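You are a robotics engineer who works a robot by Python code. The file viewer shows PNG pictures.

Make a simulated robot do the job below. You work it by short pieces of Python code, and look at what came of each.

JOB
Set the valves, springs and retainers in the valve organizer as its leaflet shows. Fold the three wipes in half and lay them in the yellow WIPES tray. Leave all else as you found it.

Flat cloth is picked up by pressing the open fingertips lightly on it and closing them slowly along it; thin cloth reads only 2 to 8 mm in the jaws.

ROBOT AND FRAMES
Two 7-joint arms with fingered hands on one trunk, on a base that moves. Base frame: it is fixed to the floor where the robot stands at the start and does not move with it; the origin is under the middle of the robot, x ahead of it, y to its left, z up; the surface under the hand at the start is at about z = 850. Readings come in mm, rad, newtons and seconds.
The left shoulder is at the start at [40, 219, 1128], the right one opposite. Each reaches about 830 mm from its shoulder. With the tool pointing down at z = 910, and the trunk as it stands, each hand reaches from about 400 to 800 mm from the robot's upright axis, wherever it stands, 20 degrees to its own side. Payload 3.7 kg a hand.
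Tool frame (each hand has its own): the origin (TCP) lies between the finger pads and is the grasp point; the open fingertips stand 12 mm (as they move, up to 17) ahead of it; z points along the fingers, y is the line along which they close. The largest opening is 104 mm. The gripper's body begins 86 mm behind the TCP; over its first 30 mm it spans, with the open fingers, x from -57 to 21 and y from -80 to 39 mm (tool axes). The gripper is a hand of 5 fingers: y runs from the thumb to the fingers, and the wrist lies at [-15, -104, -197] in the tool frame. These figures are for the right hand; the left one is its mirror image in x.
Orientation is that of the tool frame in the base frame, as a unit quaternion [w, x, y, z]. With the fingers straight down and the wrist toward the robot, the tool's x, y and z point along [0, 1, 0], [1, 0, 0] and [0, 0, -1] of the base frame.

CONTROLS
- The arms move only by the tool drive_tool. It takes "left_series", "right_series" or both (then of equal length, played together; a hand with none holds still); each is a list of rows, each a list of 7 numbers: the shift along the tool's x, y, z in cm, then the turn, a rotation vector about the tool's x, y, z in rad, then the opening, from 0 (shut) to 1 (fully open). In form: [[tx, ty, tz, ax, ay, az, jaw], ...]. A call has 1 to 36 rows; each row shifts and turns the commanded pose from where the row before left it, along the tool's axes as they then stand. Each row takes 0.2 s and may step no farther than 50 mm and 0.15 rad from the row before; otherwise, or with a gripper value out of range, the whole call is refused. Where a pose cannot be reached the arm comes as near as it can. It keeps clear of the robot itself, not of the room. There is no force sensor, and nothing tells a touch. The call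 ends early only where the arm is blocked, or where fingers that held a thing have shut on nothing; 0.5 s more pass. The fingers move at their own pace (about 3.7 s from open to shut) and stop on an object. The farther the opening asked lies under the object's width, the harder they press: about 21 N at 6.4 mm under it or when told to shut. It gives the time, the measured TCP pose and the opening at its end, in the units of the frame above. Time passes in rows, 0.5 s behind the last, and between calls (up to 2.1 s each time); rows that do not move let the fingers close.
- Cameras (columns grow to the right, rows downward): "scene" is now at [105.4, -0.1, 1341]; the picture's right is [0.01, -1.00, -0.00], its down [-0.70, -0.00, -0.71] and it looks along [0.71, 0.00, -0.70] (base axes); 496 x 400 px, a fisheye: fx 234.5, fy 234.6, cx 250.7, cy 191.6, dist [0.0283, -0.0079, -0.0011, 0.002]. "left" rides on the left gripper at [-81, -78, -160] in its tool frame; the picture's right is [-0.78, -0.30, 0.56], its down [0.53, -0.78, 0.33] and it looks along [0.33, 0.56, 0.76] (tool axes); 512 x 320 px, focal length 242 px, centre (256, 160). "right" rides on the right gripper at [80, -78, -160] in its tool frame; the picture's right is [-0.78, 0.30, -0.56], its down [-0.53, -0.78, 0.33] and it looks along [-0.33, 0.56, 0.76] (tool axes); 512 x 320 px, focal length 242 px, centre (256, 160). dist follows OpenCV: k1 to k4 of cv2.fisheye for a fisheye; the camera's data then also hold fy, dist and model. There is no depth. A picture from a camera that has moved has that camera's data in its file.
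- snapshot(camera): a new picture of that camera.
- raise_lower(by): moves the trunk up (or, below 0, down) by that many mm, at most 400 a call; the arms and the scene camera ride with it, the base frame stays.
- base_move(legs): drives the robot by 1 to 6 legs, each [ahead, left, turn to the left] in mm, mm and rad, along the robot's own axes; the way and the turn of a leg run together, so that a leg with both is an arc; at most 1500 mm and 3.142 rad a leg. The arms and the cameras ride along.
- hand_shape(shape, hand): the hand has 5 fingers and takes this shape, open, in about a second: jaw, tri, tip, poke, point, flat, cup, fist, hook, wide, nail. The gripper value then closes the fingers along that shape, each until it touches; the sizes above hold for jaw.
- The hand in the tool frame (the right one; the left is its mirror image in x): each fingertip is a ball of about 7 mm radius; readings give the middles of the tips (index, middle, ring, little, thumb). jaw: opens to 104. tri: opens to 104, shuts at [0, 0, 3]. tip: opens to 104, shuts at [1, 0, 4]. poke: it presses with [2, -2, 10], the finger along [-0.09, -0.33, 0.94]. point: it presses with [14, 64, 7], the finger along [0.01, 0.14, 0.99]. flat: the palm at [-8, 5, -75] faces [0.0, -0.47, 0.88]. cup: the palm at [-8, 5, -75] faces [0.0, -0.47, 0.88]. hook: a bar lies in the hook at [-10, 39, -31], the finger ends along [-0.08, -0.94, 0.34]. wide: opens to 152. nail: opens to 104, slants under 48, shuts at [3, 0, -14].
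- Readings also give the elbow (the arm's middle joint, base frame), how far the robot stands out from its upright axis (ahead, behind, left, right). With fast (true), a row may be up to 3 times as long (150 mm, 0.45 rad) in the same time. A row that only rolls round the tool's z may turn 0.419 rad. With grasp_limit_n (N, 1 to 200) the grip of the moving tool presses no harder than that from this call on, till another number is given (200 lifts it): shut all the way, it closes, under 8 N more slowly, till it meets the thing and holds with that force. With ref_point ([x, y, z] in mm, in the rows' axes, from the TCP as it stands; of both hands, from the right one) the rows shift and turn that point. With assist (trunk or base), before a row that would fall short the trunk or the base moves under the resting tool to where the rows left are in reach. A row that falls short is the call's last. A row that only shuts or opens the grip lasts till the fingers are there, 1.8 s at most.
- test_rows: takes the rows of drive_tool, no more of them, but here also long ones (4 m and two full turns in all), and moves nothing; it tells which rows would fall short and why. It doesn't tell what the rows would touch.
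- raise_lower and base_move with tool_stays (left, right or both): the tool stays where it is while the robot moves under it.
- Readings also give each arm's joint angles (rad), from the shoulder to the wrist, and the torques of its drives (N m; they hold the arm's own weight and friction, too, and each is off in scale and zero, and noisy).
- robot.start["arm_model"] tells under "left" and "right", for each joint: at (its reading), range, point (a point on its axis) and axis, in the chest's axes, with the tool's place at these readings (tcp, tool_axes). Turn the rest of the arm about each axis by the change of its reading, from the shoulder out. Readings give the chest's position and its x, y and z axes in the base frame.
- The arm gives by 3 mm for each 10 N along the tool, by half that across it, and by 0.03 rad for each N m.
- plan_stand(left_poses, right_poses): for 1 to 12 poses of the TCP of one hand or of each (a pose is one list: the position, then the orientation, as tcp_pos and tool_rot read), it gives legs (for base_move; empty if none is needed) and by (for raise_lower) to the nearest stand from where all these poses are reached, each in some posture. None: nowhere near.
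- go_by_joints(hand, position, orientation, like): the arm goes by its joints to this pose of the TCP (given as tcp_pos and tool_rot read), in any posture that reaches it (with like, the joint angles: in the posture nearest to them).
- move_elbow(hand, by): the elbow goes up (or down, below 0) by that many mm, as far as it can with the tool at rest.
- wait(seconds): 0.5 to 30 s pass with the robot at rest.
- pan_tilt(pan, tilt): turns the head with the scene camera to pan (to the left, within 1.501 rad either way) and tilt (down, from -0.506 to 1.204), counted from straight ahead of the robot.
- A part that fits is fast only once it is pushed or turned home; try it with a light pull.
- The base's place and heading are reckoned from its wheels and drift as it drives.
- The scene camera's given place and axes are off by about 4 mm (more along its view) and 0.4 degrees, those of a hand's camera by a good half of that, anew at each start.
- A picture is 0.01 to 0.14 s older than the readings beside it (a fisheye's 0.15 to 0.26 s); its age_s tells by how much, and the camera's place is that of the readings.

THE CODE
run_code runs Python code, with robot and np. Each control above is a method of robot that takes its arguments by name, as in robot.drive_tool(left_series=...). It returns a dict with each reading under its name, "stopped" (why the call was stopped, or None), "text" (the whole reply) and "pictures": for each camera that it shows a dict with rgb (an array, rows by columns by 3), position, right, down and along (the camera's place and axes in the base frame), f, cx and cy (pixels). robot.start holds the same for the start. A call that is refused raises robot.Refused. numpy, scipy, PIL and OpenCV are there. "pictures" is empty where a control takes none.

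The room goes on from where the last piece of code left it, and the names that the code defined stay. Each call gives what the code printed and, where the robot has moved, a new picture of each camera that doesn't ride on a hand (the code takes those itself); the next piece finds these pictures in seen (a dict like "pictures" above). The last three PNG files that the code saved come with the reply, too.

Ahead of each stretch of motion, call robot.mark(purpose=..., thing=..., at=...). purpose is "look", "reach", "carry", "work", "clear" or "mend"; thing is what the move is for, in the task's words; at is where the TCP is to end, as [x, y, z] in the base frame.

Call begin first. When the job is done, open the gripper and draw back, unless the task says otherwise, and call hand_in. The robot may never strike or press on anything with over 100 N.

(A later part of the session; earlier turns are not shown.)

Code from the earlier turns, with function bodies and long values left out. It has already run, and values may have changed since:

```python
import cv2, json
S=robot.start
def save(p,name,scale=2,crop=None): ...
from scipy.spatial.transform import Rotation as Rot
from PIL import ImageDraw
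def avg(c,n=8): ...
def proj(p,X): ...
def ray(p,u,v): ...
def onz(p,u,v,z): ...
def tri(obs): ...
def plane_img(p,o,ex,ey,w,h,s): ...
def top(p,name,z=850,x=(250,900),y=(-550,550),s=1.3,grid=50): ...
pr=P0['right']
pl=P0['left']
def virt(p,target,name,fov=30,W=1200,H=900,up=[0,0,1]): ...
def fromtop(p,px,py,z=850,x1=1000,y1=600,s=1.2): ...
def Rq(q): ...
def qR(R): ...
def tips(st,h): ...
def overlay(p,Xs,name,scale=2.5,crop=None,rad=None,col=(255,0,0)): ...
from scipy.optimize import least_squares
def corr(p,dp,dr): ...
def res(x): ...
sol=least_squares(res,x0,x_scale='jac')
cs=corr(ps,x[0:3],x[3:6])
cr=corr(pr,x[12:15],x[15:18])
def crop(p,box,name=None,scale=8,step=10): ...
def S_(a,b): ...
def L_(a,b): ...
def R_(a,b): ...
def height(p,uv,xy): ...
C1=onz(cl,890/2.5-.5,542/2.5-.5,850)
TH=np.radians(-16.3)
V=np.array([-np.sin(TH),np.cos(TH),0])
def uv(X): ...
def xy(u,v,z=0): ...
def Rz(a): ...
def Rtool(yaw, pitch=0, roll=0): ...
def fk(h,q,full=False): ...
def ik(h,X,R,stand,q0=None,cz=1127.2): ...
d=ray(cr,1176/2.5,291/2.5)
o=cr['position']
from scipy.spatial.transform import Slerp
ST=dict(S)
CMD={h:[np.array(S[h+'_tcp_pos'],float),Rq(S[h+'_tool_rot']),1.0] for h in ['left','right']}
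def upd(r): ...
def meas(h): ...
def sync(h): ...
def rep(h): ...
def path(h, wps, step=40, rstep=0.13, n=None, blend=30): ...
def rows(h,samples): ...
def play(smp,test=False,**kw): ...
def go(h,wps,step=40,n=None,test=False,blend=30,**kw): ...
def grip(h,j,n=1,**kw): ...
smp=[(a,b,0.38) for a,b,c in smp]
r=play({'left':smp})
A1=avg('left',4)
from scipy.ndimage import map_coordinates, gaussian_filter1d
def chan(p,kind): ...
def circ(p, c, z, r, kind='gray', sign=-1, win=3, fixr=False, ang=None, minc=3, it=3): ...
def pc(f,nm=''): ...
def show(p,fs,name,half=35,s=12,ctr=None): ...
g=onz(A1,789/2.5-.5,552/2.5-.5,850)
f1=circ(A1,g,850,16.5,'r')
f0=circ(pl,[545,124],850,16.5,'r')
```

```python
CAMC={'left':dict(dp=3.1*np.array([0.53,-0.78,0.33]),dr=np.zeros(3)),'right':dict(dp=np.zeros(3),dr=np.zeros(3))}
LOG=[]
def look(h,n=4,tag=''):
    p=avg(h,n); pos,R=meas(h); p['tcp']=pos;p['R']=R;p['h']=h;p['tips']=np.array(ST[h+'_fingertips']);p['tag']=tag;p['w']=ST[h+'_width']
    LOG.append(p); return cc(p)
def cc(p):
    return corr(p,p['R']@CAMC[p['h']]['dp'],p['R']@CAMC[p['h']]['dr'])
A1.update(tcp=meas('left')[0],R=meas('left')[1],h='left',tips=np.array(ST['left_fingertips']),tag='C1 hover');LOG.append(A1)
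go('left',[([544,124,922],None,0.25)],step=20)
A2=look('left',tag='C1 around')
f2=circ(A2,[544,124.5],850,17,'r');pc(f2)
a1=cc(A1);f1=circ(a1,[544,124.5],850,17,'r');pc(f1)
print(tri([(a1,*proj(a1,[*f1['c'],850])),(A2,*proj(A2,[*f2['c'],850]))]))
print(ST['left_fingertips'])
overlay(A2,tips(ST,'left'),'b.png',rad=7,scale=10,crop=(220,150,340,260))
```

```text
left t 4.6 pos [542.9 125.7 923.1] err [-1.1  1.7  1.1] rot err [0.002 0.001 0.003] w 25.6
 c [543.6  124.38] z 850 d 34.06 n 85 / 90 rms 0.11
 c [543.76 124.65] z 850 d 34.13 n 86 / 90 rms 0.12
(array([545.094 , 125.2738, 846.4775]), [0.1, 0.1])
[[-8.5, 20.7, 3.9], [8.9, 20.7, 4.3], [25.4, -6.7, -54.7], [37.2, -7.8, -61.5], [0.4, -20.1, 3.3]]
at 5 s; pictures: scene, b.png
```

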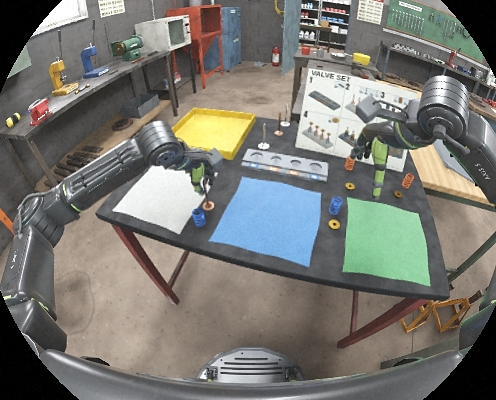

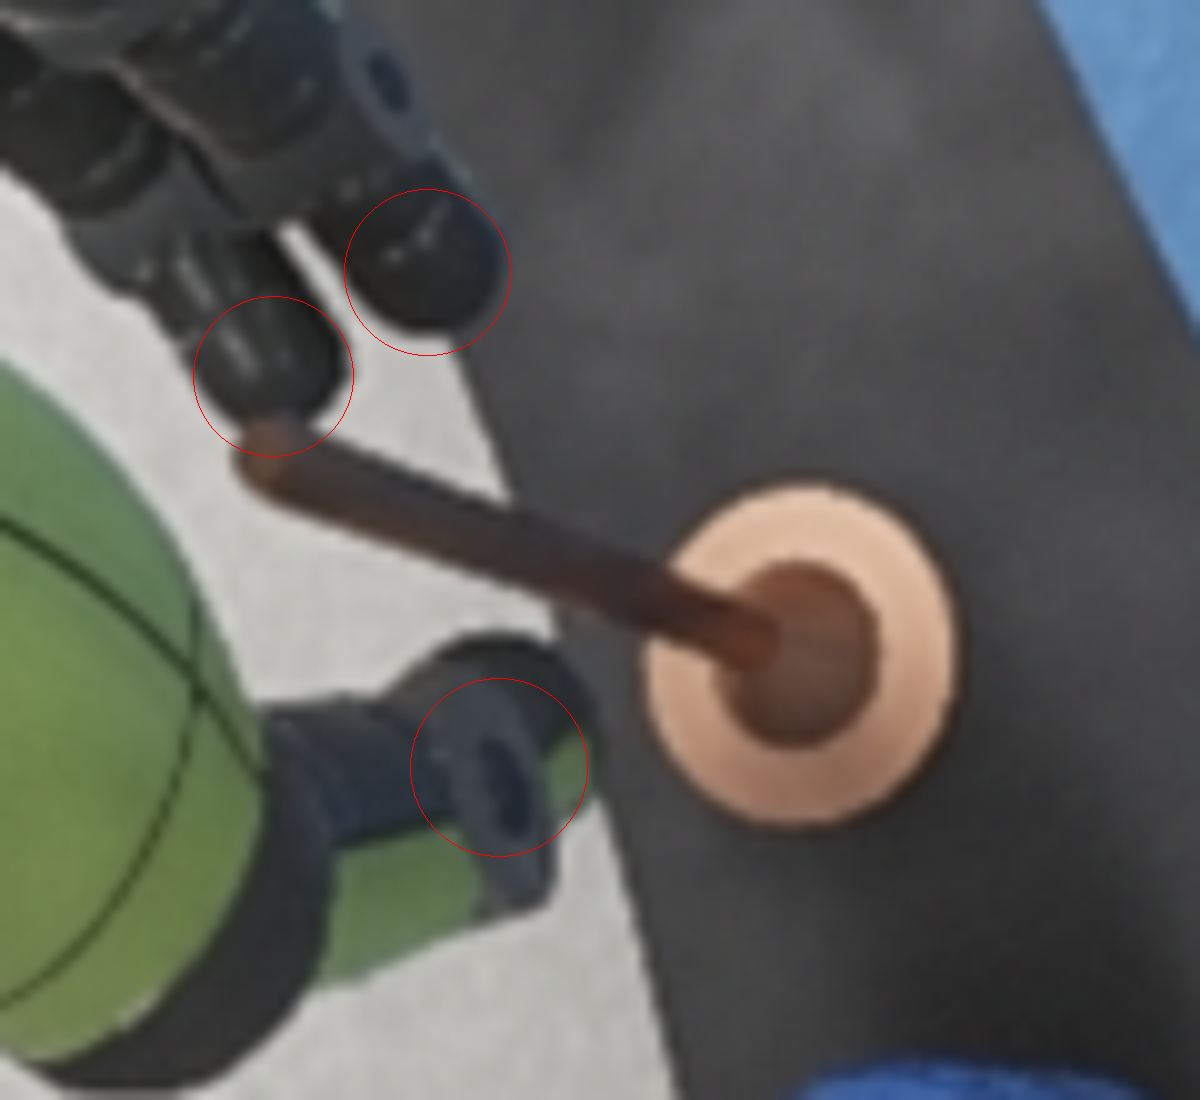

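```python
p=CMD['left'][0]+CMD['left'][1]@np.array([-1,-1.3,0])
play({'left':[(p,CMD['left'][1],0.15),(p,CMD['left'][1],0.0),(p,CMD['left'][1],0.0)]},grasp_limit_n=10)
A3=look('left',tag='C1 gripped')
f3=circ(A3,[544,124.5],850,17,'r');pc(f3)
print(ST['left_fingertips'], 'head in tool',A3['R'].T@(np.r_[f3['c'],850]-A3['tcp']))
overlay(A3,tips(ST,'left'),'b.png',rad=7,scale=10,crop=(220,150,340,260))
```

```text
left t 6.5 pos [541.3 124.5 922.9] err [-1.2  1.1  0.9] rot err [ 0.002  0.001 -0.   ] w 0.0
 c [544.96 123.26] z 850 d 31.48 n 7 / 90 rms 0.13
[[-7.8, 2.3, 3.1], [9.1, 4.5, 3.2], [25.4, -6.7, -62.3], [36.1, -7.6, -66.2], [0.5, -1.3, 0.4]] head in tool [-0.275   3.9773 72.8935]
at 6 s; pictures: scene, b.png
```

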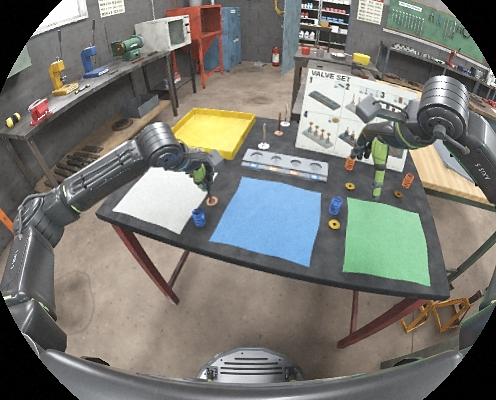

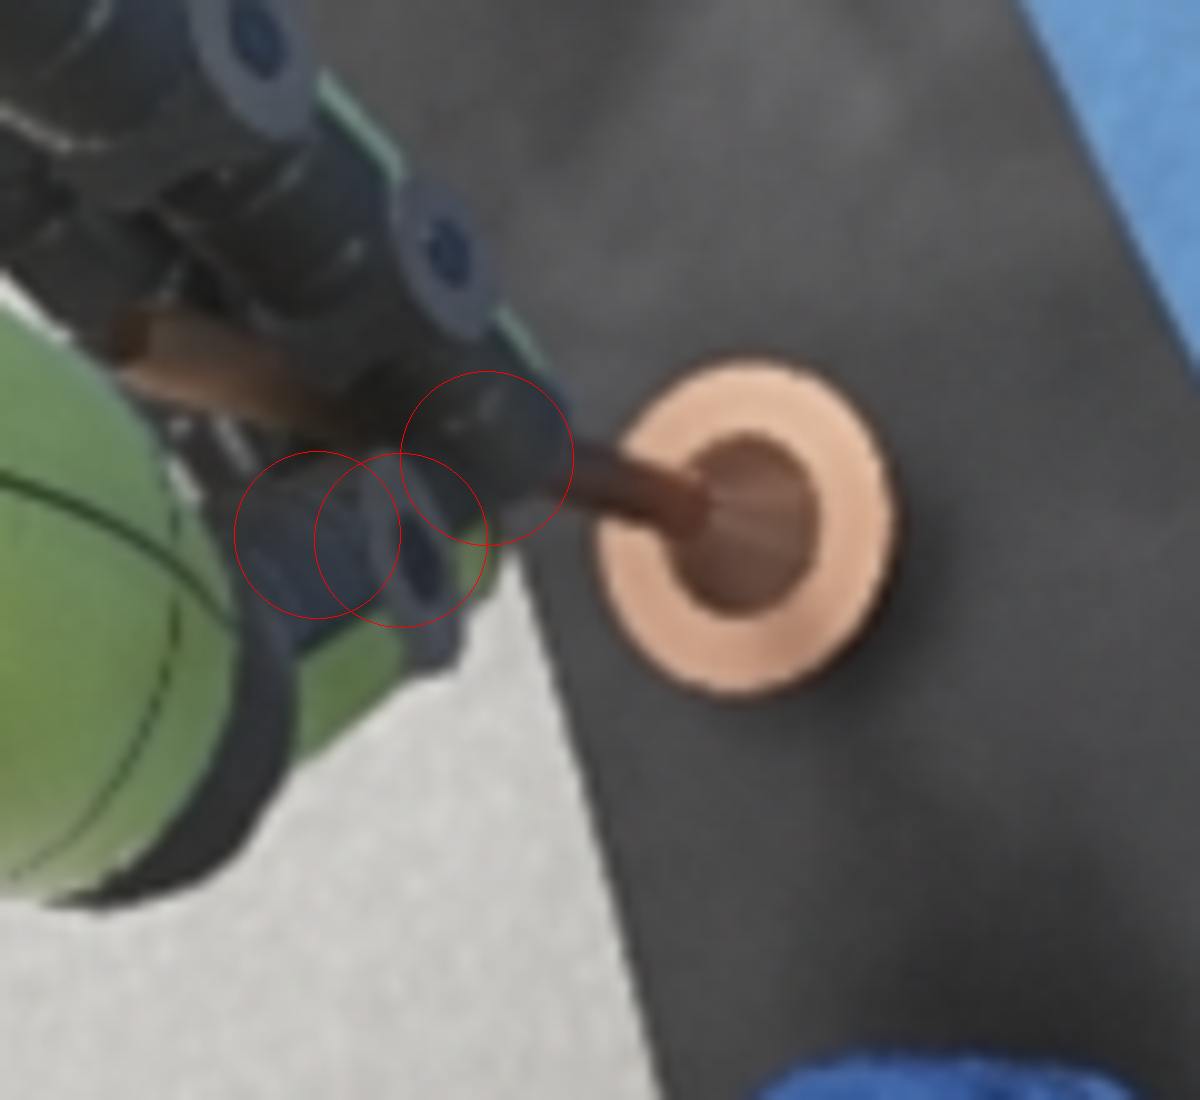

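```python
def edges(p,c,z,r,kind='r',win=4):
    f=circ(p,c,z,r,kind,win=win); return f
g=onz(A3,220+745/10-.5,150+527/10-.5,852)
f3=circ(A3,g,852,17,'r');pc(f3)
E=proj(A3,np.c_[f3['E'],np.full(len(f3['E']),852)])
a2top=(220+262/10-.5,150+455/10-.5); print('stem top before',height(A2,a2top,f2['c']))
def valvefit(p,Epx,top_px,D,Lh,x0):
    rays=np.array([ray(p,*e) for e in Epx]);o=p['position']
    def f(x):
        n=np.array([x[3],x[4],1.]);n/=np.linalg.norm(n)
        t=((x[:3]-o)@n)/(rays@n);X=o+rays*t[:,None]
        r=list((np.linalg.norm(X-x[:3],axis=1)-D/2)/0.15/np.sqrt(len(X)/15))
        if top_px is not None: r+=list((proj(p,x[:3]+n*Lh)-top_px)/0.5)
        return r
    s=least_squares(f,[*x0,0,0]);return s.x,s.cost
for D in [34.06]:
    x,c=valvefit(A3,E,np.array([220+128/10-.5,150+343/10-.5]),D,92,[*g]);print(x,c,A3['R'].T@(x[:3]-A3['tcp']),A3['R'].T@np.array([x[3],x[4],1]))
s3=avg('scene');crop(s3,(185,160,235,230),'a.png',14)
```

```text
c [555.12 118.55] z 852 d 33.92 n 77 / 90 rms 0.2
stem top before (np.float64(942.25), np.float64(0.12489064343107191))
[554.1798 118.2514 853.8009   0.0114   0.0793] 6.969984163317317 [-2.5374 14.2139 69.0735] [ 0.0806 -0.0125 -0.9999]
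at 6 s; pictures: a.png
```

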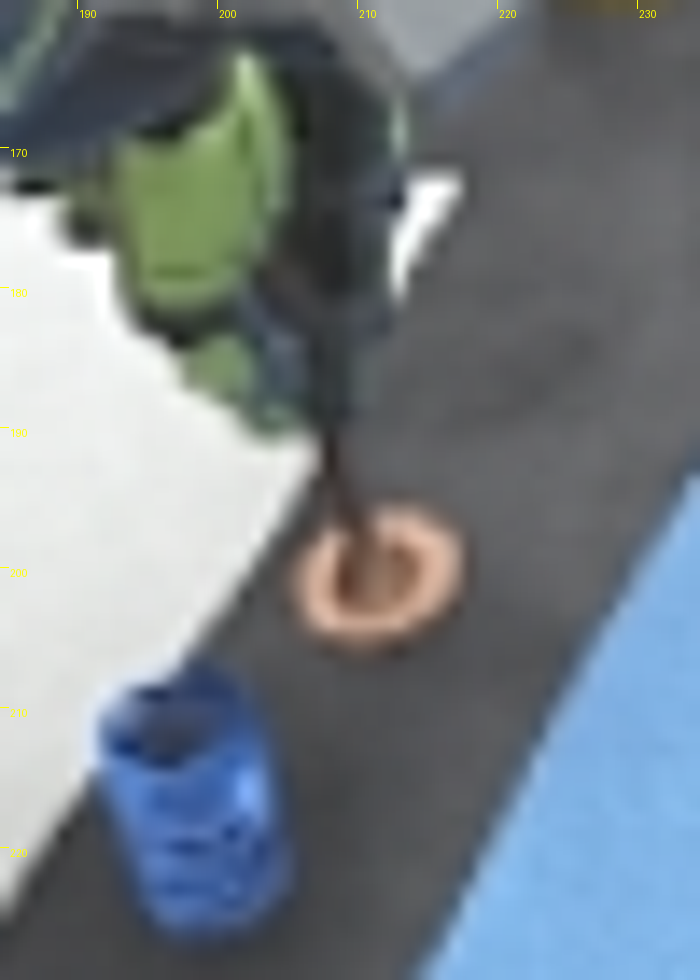

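```python
s3c=corr(s3,sol.x[0:3],sol.x[3:6])
print(tri([(s3c,211.5,200.7),(A3,*proj(A3,[*f3['c'],852]))]), tri([(cs,*proj(cs,C1)),(A2,*proj(A2,[*f2['c'],850]))]))
robot.mark(purpose='mend',thing='copper exhaust valve: let it stand again and grip anew',at=[541,124,922])
p=CMD['left'][0];R=CMD['left'][1]
play({'left':[(p,R,0.14),(p,R,0.14),(p,R,0.14)]})
A4=look('left',tag='C1 reopened')
print(ST['left_fingertips'])
overlay(A4,tips(ST,'left'),'b.png',rad=7,scale=10,crop=(210,140,330,260))
```

```text
(array([553.8944, 116.7459, 854.3654]), [1.3, 1.3]) (array([545.653 , 125.4291, 845.2544]), [0.1, 0.1])
left t 8.2 pos [541.4 124.6 923. ] err [-1.1  1.2  1. ] rot err [0.002 0.001 0.003] w 14.4
[[-9.3, 14.9, 4.0], [9.1, 14.0, 3.4], [24.7, -7.0, -55.1], [37.6, -9.3, -61.4], [0.0, -14.8, 3.5]]
at 8 s; pictures: scene, b.png
```

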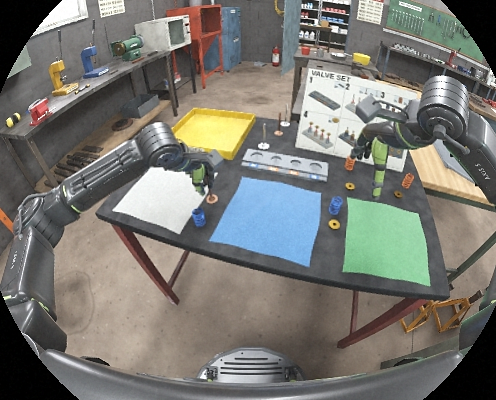

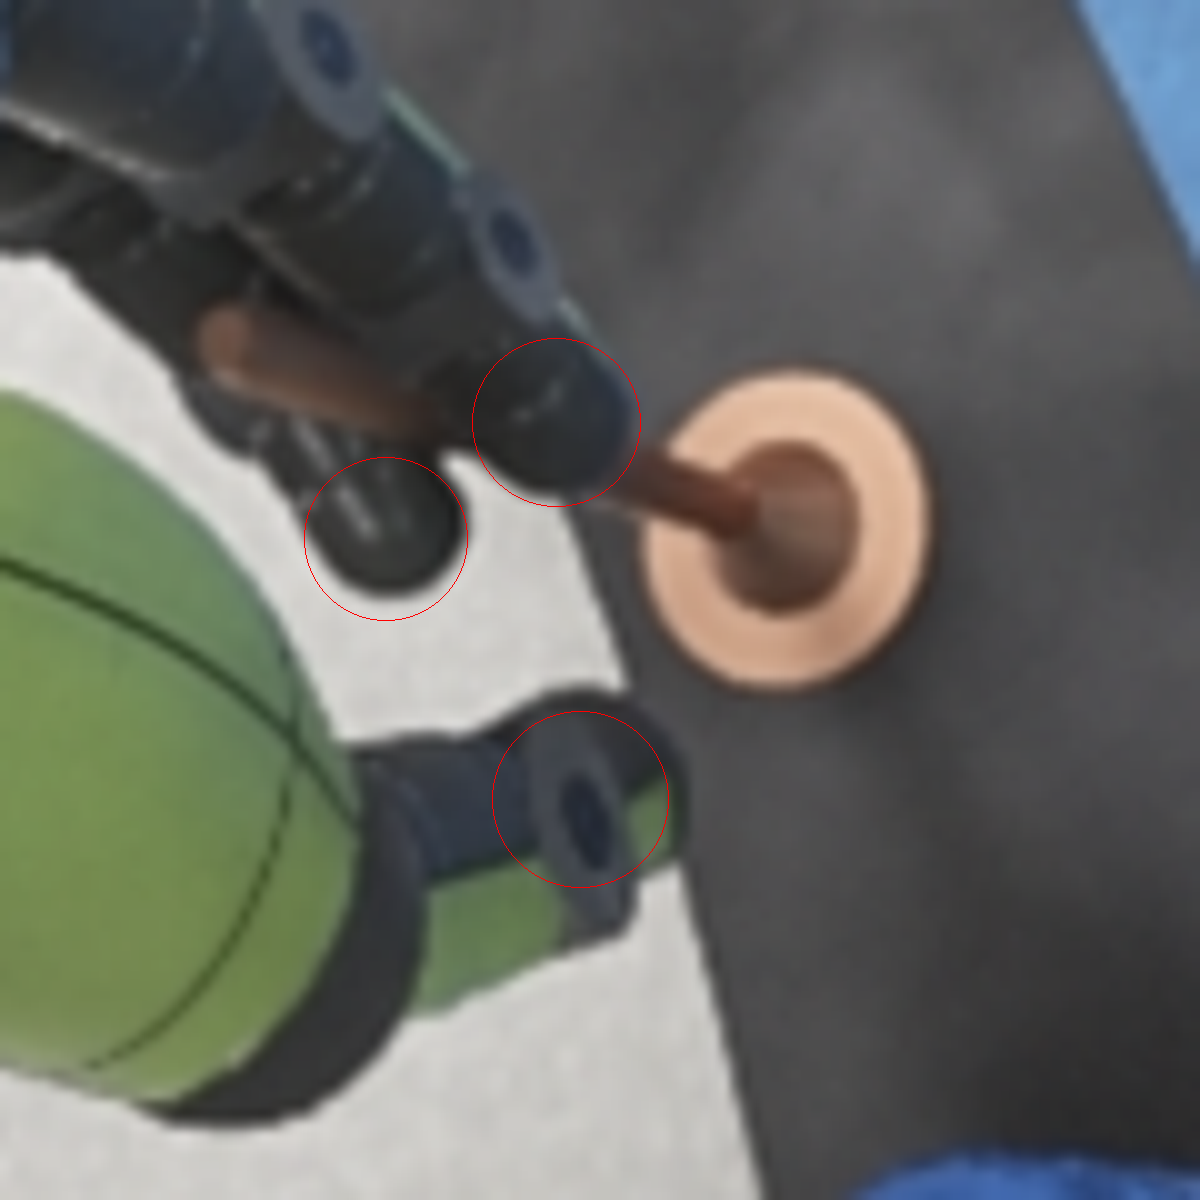

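```python
g=onz(A4,210+787/10-.5,140+528/10-.5,852)
f4=circ(A4,g,852,17,'r');pc(f4)
E=proj(A4,np.c_[f4['E'],np.full(len(f4['E']),852)])
x,c=valvefit(A4,E,np.array([210+228/10-.5,140+345/10-.5]),34.06,92,[*g]);print(x,c,A4['R'].T@(x[:3]-A4['tcp']),A4['R'].T@np.array([x[3],x[4],1]))
s4=corr(avg('scene'),sol.x[0:3],sol.x[3:6]);fs=circ(s4,x[:2],852,17,'r');pc(fs)
print(tri([(s4,*proj(s4,[*fs['c'],852])),(A4,*proj(A4,[*f4['c'],852]))]))
fs0=circ(cs,[543,124],850,17,'r');pc(fs0);print(tri([(cs,*proj(cs,[*fs0['c'],850])),(A2,*proj(A2,[*f2['c'],850]))]))
crop(s4,(185,160,235,230),'a.png',14)
```

```text
c [568.15 116.62] z 852 d 33.9 n 66 / 90 rms 0.18
[568.5745 116.8587 851.2367  -0.0436   0.0571] 5.485574207728784 [-0.1127 28.37   71.7181] [ 0.0442 -0.0592 -0.9999]
 c [564.67 116.48] z 852 d 33.39 n 48 / 90 rms 0.23
(array([572.9433, 118.4823, 843.2691]), [0.1, 0.1])
 c [540.4  124.69] z 850 d 33.4 n 48 / 90 rms 0.22
(array([546.6912, 126.2677, 842.8679]), [0.2, 0.2])
at 8 s; pictures: a.png
```

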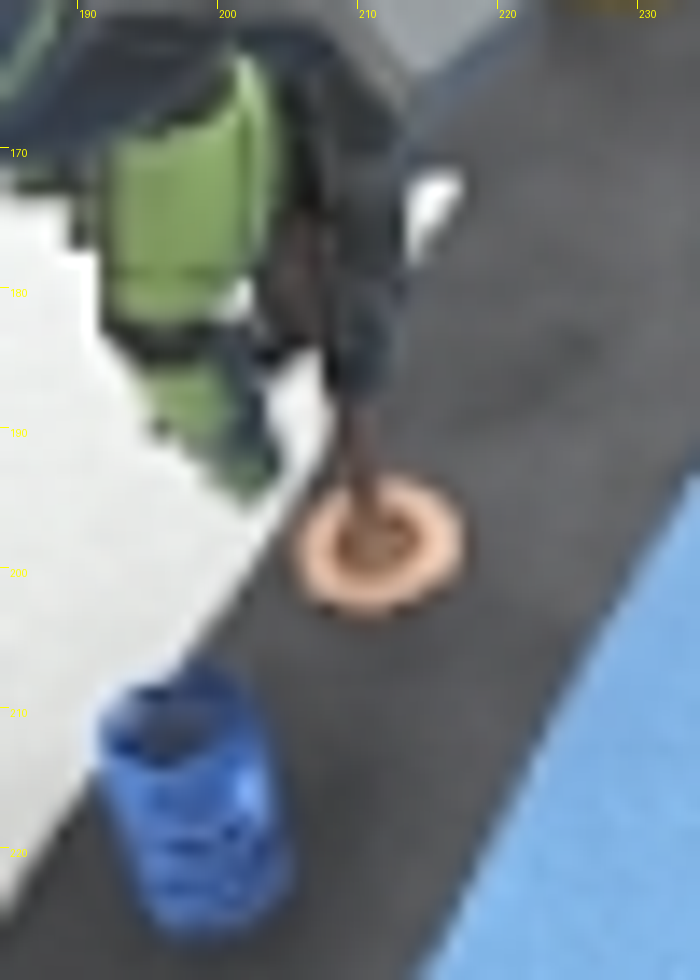

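```python
r=upd(robot.hand_shape(shape='tip',hand='left'));print(r['left_fingertips'],r['left_width'],r['clock']);CMD['left'][2]=1.0
A5=look('left',tag='C1 tip open')
overlay(A5,tips(ST,'left'),'a.png',rad=7)
```

```text
[[-1.0, 59.4, 2.5], [9.1, -5.7, -42.7], [24.7, -7.0, -55.1], [37.6, -9.3, -61.4], [0.3, -58.1, 2.3]] 90.8 9.2
at 9 s; pictures: scene, a.png
```

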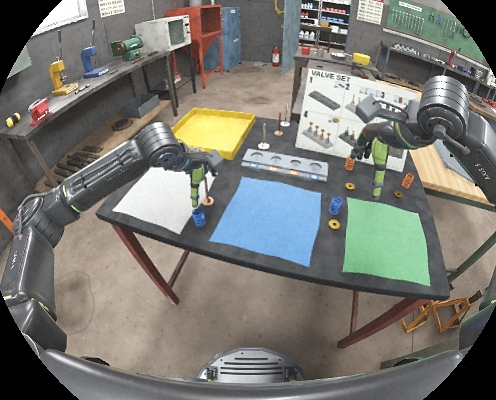

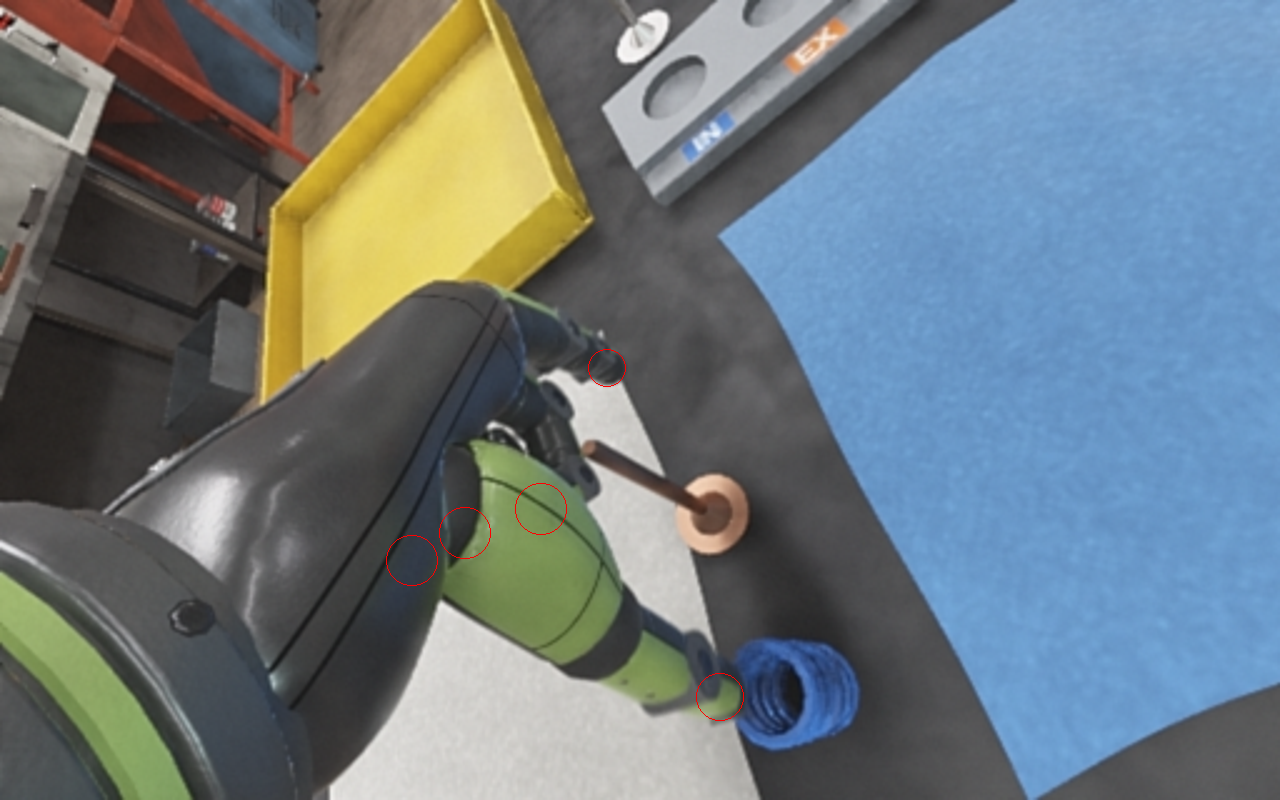

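```python
g=onz(A5,712/2.5-.5,514/2.5-.5,850)
f5=circ(A5,g,850,17,'rb');pc(f5)
E=proj(A5,np.c_[f5['E'],np.full(len(f5['E']),850)])
crop(A5,(220,160,320,235),'a.png',12)
x,c=valvefit(A5,E,np.array([591/2.5-.5,448/2.5-.5]),34.06,92,[*g]);print(x,c,A5['R'].T@(x[:3]-A5['tcp']),A5['R'].T@np.array([x[3],x[4],1]))
print(height(A5,(591/2.5-.5,448/2.5-.5),f5['c']))
```

```text
c [561.99 129.12] z 850 d 35.04 n 72 / 90 rms 0.18
[560.3077 128.2427 853.1374  -0.0327  -0.0648] 23.304105862277577 [ 8.5558 17.1098 70.097 ] [-0.0697 -0.0126 -1.0001]
(np.float64(936.5), np.float64(6.130590734020218))
at 9 s; pictures: a.png
```

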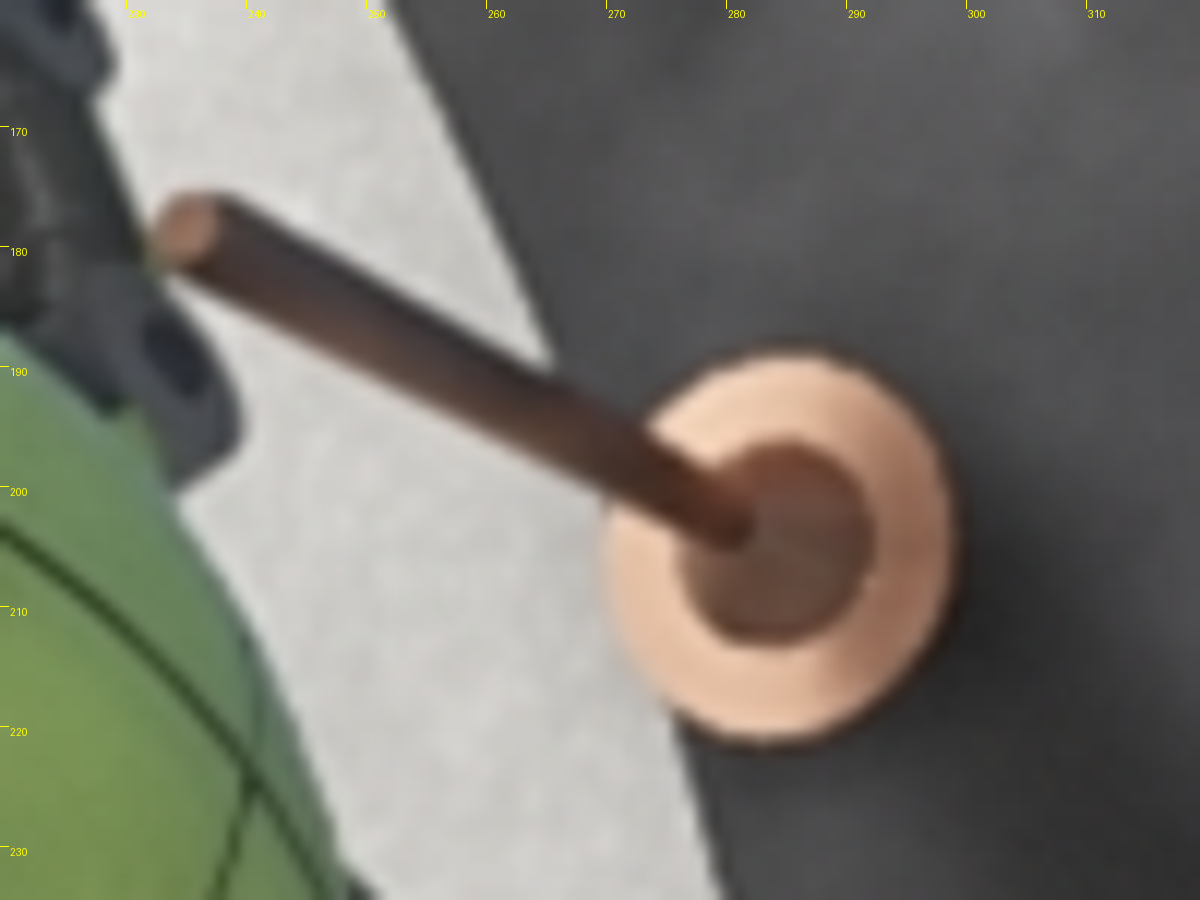

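```python
Tp=onz(A5,220+188/12-.5,160+232/12-.5,943); Hd=onz(A5,*proj(A5,[*f5['c'],850]),851)
G=Hd+(Tp-Hd)*(921-851)/92;print(Tp,Hd,G)
R=CMD['left'][1]; err=meas('left')[0]-CMD['left'][0]
tgt=np.array([G[0],G[1],925])-R@np.array([-0.5,0,0])-err
smp=[(a,b,0.2) for a,b,c in path('left',[(tgt,None,0.2)],n=4)]
smp+= [smp[-1]]*8
play({'left':smp})
A6=look('left',tag='C1 tip around');print(ST['left_fingertips'])
overlay(A6,tips(ST,'left'),'b.png',rad=7,scale=10,crop=(210,140,330,260))
```

```text
[559.301  122.8384 943.    ] [561.4509 128.8565 851.    ] [559.8151 124.2775 921.    ]
left t 13.9 pos [560.1 125.  924.7] err [-0.9  1.4  0.9] rot err [ 0.002  0.001 -0.   ] w 22.4
[[0.8, 17.2, 4.0], [8.9, -3.1, -47.4], [24.7, -7.0, -55.1], [35.9, -9.1, -61.4], [0.4, -18.6, 3.6]]
at 14 s; pictures: scene, b.png
```

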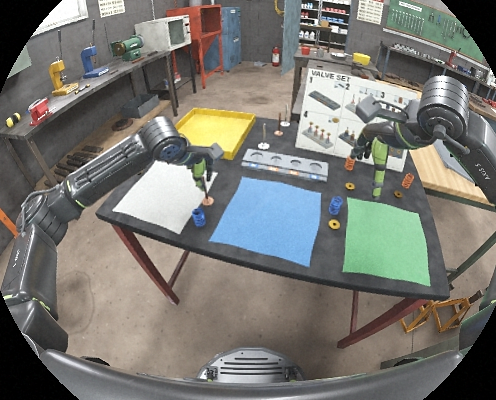

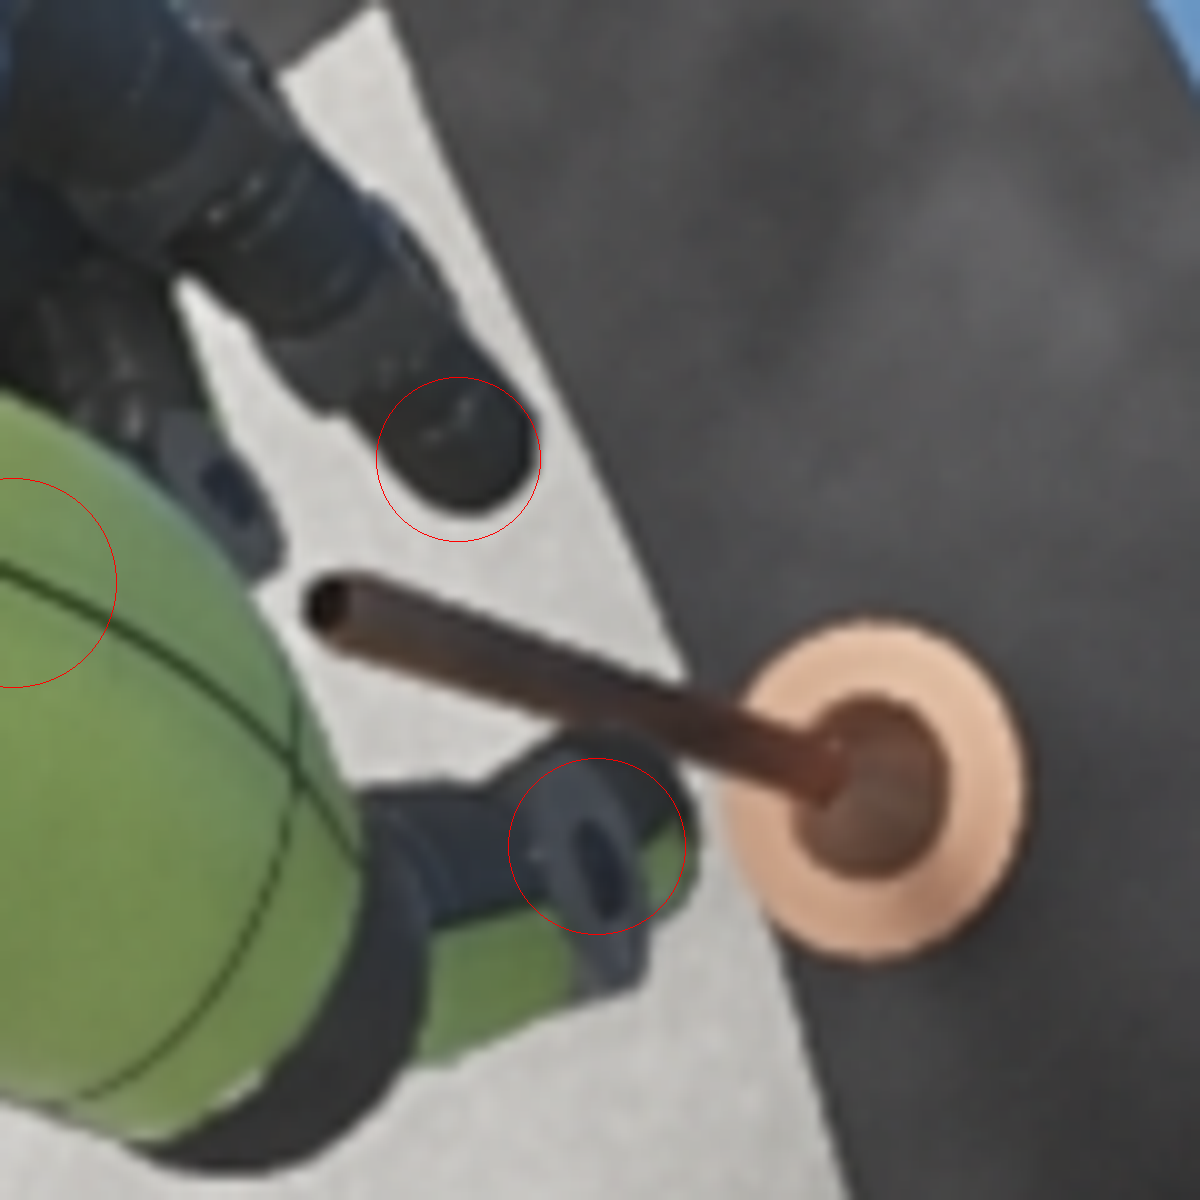

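```python
g=onz(A6,210+870/10-.5,140+790/10-.5,850)
f6=circ(A6,g,850,17,'r',ang=[(150,380)]);pc(f6)
tp=(210+328/10-.5,140+603/10-.5)
print(height(A6,tp,f6['c']))
Tp=onz(A6,*tp,942.5); Hd=np.r_[f6['c'],850]
G=Hd+(Tp-Hd)*(921-850)/92.5;print(Tp,Hd,G,A6['R'].T@(G-A6['tcp']))
```

```text
c [561.02 129.07] z 850 d 34.15 n 76 / 77 rms 0.11
(np.float64(942.5), np.float64(0.13330355090595536))
[561.1422 129.0567 942.5   ] [561.018  129.0684 850.    ] [561.1134 129.0595 921.    ] [ 4.177  -0.1395  3.7053]
at 14 s; pictures: none, as the robot has not moved
```

```python
R=CMD['left'][1];p=CMD['left'][0]+R@np.array([4.3,0,0])
play({'left':[(p,R,0.17),(p,R,0.14),(p,R,0.0),(p,R,0.0)]},grasp_limit_n=7)
A7=look('left',tag='C1 tip grip');print(ST['left_fingertips'])
overlay(A7,tips(ST,'left'),'b.png',rad=7,scale=10,crop=(210,140,330,260))
f7=circ(A7,f6['c'],850,17,'r',ang=[(150,380)]);pc(f7);print(A7['R'].T@(np.r_[f7['c'],850]-A7['tcp']))
```

```text
left t 16.0 pos [560.7 129.  925.3] err [-1.5  1.3  1.5] rot err [ 0.001 -0.002 -0.   ] w 11.0
[[-0.9, 9.2, 2.7], [7.5, -4.0, -57.4], [25.2, -5.9, -63.8], [36.9, -5.7, -69.2], [-0.6, -7.5, 2.4]]
 c [562.53 129.09] z 850 d 33.63 n 75 / 77 rms 0.11
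[ 0.4709  1.6478 75.3029]
at 16 s; pictures: scene, b.png
```

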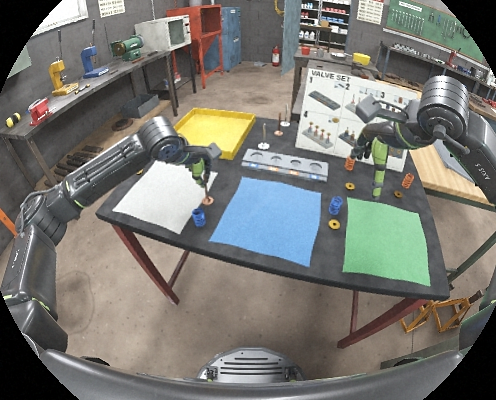

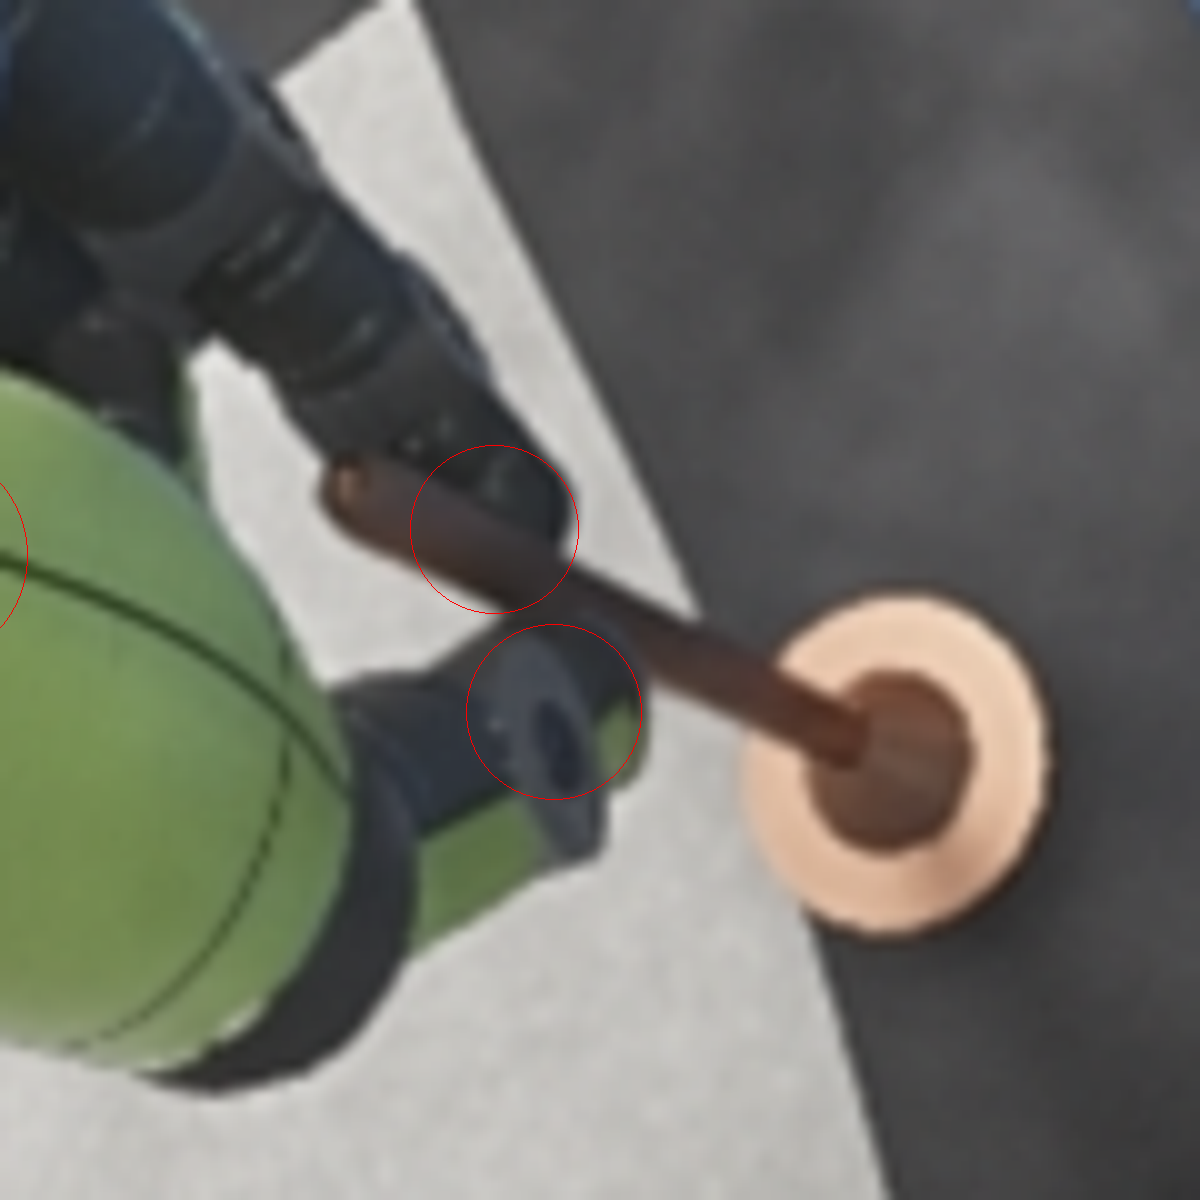

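```python
r=robot.snapshot(camera='left');print({k:r[k] for k in r if k in('clock','left_width','left_fingertips')})
A8=look('left')
tp=(210+348/10-.5,140+488/10-.5)
Tp=onz(A7,*tp,942.5); Hd=np.r_[f7['c'],850]
G=Hd+(Tp-Hd)*(922-850)/92.5;print(Tp,Hd,G,A7['R'].T@(G-A7['tcp']))
s7=corr(avg('scene'),sol.x[0:3],sol.x[3:6]);crop(s7,(180,160,230,230),'a.png',14)
overlay(A8,tips(ST,'left'),'b.png',rad=7,scale=10,crop=(210,140,330,260))
```

```text
{}
[568.2824 126.642  942.5   ] [562.534  129.0888 850.    ] [567.0084 127.1843 922.    ] [-0.0109  6.5605  3.3079]
at 16 s; pictures: a.png, b.png
```

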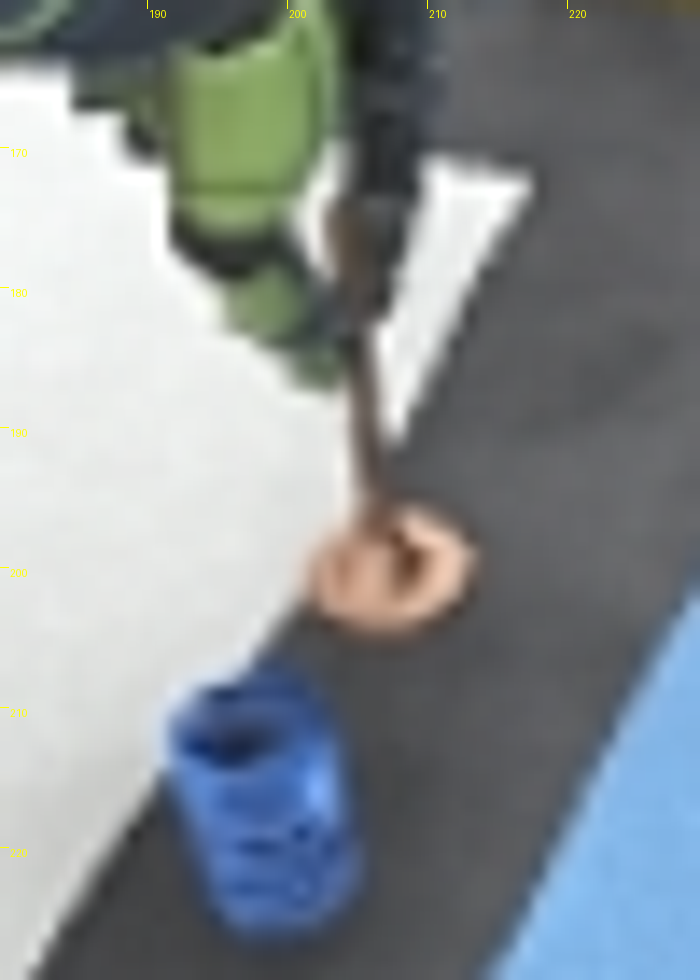

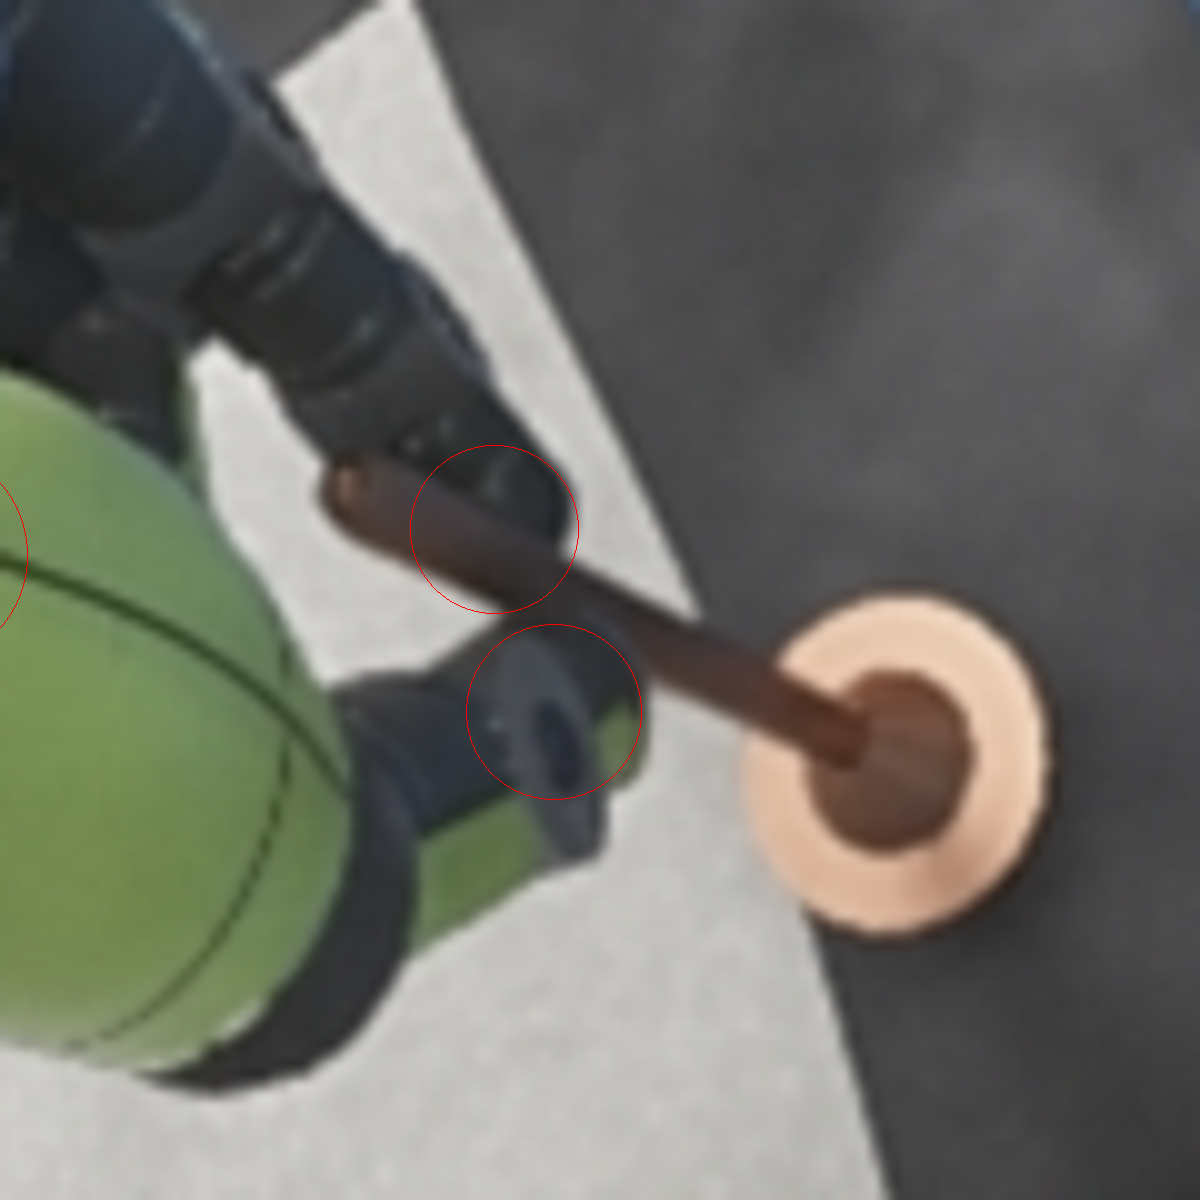

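```python
pl.update(tcp=np.array(S['left_tcp_pos']),R=Rq(S['left_tool_rot']),h='left',tips=np.array(S['left_fingertips']),tag='start')
pr.update(tcp=np.array(S['right_tcp_pos']),R=Rq(S['right_tool_rot']),h='right',tips=np.array(S['right_fingertips']),tag='start')
print([ (i,p['tag']) for i,p in enumerate(LOG)])
for p in [pl]+LOG: print(p['tag'],(p['R'].T@(p['position']-p['tcp'])).round(1),(p['R'].T@p['along']).round(4),(p['R'].T@p['down']).round(4))
def match(pa,pb,c,z,half=18,s=4,search=8,kind='gray'):
    ia=plane_img(pa,[c[0]+half,c[1]+half,z],[0,-1,0],[-1,0,0],2*half,2*half,s).astype(np.float32)
    H=half+search
    ib=plane_img(pb,[c[0]+H,c[1]+H,z],[0,-1,0],[-1,0,0],2*H,2*H,s).astype(np.float32)
    m=cv2.matchTemplate(ib,ia,cv2.TM_CCOEFF_NORMED); j,i=np.unravel_index(m.argmax(),m.shape)
    if 0<i<m.shape[1]-1 and 0<j<m.shape[0]-1:
        di=0.5*(m[j,i-1]-m[j,i+1])/(m[j,i-1]-2*m[j,i]+m[j,i+1]);dj=0.5*(m[j-1,i]-m[j+1,i])/(m[j-1,i]-2*m[j,i]+m[j+1,i])
    else: di=dj=0
    return np.array([c[0]-((j+dj)/s-search),c[1]-((i+di)/s-search),z]),float(m.max())
feats={'bFL':([672,33],850),'bNL':([428,108],850),'p1':([757,-15],866),'lab1':([716,-2],858),'lab2':([698,-67],858),'trayNR':([760,70],850),'S1':([847,-41],850)}
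views=[pl,LOG[0],LOG[1],LOG[4],LOG[5]]
OBS=[]
for k,(c,z) in feats.items():
    for i,p in enumerate(views):
        q=proj(p,[*c,z])
        if not(8<q[0]<504 and 8<q[1]<312): continue
        X,m=match(pl,p,c,z,half=26 if k in('p1','S1') else 15)
        print(k,i,(X-[*c,z]).round(2),round(m,3))
        if m>0.9: OBS.append((k,i,proj(p,X)))
```

```text
[(0, 'C1 hover'), (1, 'C1 around'), (2, 'C1 gripped'), (3, 'C1 reopened'), (4, 'C1 tip open'), (5, 'C1 tip around'), (6, 'C1 tip grip'), (7, '')]
start [ -81.6  -78.  -160.2] [0.3343 0.5554 0.7614] [ 0.5356 -0.7767  0.3315]
C1 hover [ -81.8  -77.9 -160. ] [0.3351 0.5562 0.7605] [ 0.5349 -0.7768  0.3324]
C1 around [ -81.9  -78.  -160. ] [0.3343 0.5568 0.7604] [ 0.537  -0.7756  0.3318]
C1 gripped [ -81.9  -78.  -159.9] [0.3356 0.5559 0.7604] [ 0.535 -0.777  0.332]
C1 reopened [ -81.8  -78.2 -159.9] [0.3341 0.557  0.7604] [ 0.5371 -0.7755  0.332 ]
C1 tip open [ -81.7  -77.8 -160. ] [0.3337 0.555  0.7619] [ 0.5368 -0.7763  0.3304]
C1 tip around [ -81.8  -78.  -160.3] [0.3356 0.5559 0.7604] [ 0.5348 -0.777   0.332 ]
C1 tip grip [ -81.6  -77.2 -160.1] [0.3349 0.5543 0.762 ] [ 0.5349 -0.7775  0.3306]
 [ -81.6  -77.2 -160.1] [0.3349 0.5543 0.762 ] [ 0.5349 -0.7775  0.3306]
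bFL 0 [-0. -0.  0.] 1.0
bFL 1 [ 1.3  -1.31  0.  ] 0.998
bFL 2 [ 1.21 -1.63  0.  ] 0.994
bFL 3 [ 1.25 -1.52  0.  ] 0.994
bFL 4 [ 0.71 -1.58  0.  ] 0.995
bNL 0 [ 0. -0.  0.] 1.0
bNL 1 [ 0.75 -1.52  0.  ] 0.837
p1 0 [0. 0. 0.] 1.0
p1 1 [ 2.69 -1.68  0.  ] 0.973
p1 2 [ 3.7 -2.3  0. ] 0.952
p1 3 [ 3.65 -2.22  0.  ] 0.951
p1 4 [ 2.76 -2.26  0.  ] 0.96
lab1 0 [-0.  0.  0.] 1.0
lab1 1 [ 2.45 -1.54  0.  ] 0.969
lab1 2 [ 3.25 -2.26  0.  ] 0.969
lab1 3 [ 3.32 -2.15  0.  ] 0.964
lab1 4 [ 2.44 -2.16  0.  ] 0.948
lab2 0 [-0.  0.  0.] 1.0
lab2 1 [ 2.36 -2.09  0.  ] 0.968
lab2 2 [ 2.88 -2.84  0.  ] 0.965
lab2 3 [ 2.85 -2.76  0.  ] 0.965
lab2 4 [ 1.97 -2.68  0.  ] 0.963
trayNR 0 [0. 0. 0.] 1.0
trayNR 1 [ 1.98 -0.73  0.  ] 0.97
trayNR 2 [ 2.43 -1.26  0.  ] 0.965
trayNR 3 [ 2.91 -0.79  0.  ] 0.956
trayNR 4 [ 2.12 -1.26  0.  ] 0.983
S1 0 [-0.  0.  0.] 1.0
S1 1 [ 3.42 -1.66  0.  ] 0.978
S1 2 [ 4.65 -2.53  0.  ] 0.959
S1 3 [ 4.79 -2.44  0.  ] 0.962
S1 4 [ 3.67 -2.36  0.  ] 0.966
at 16 s; pictures: none, as the robot has not moved
```

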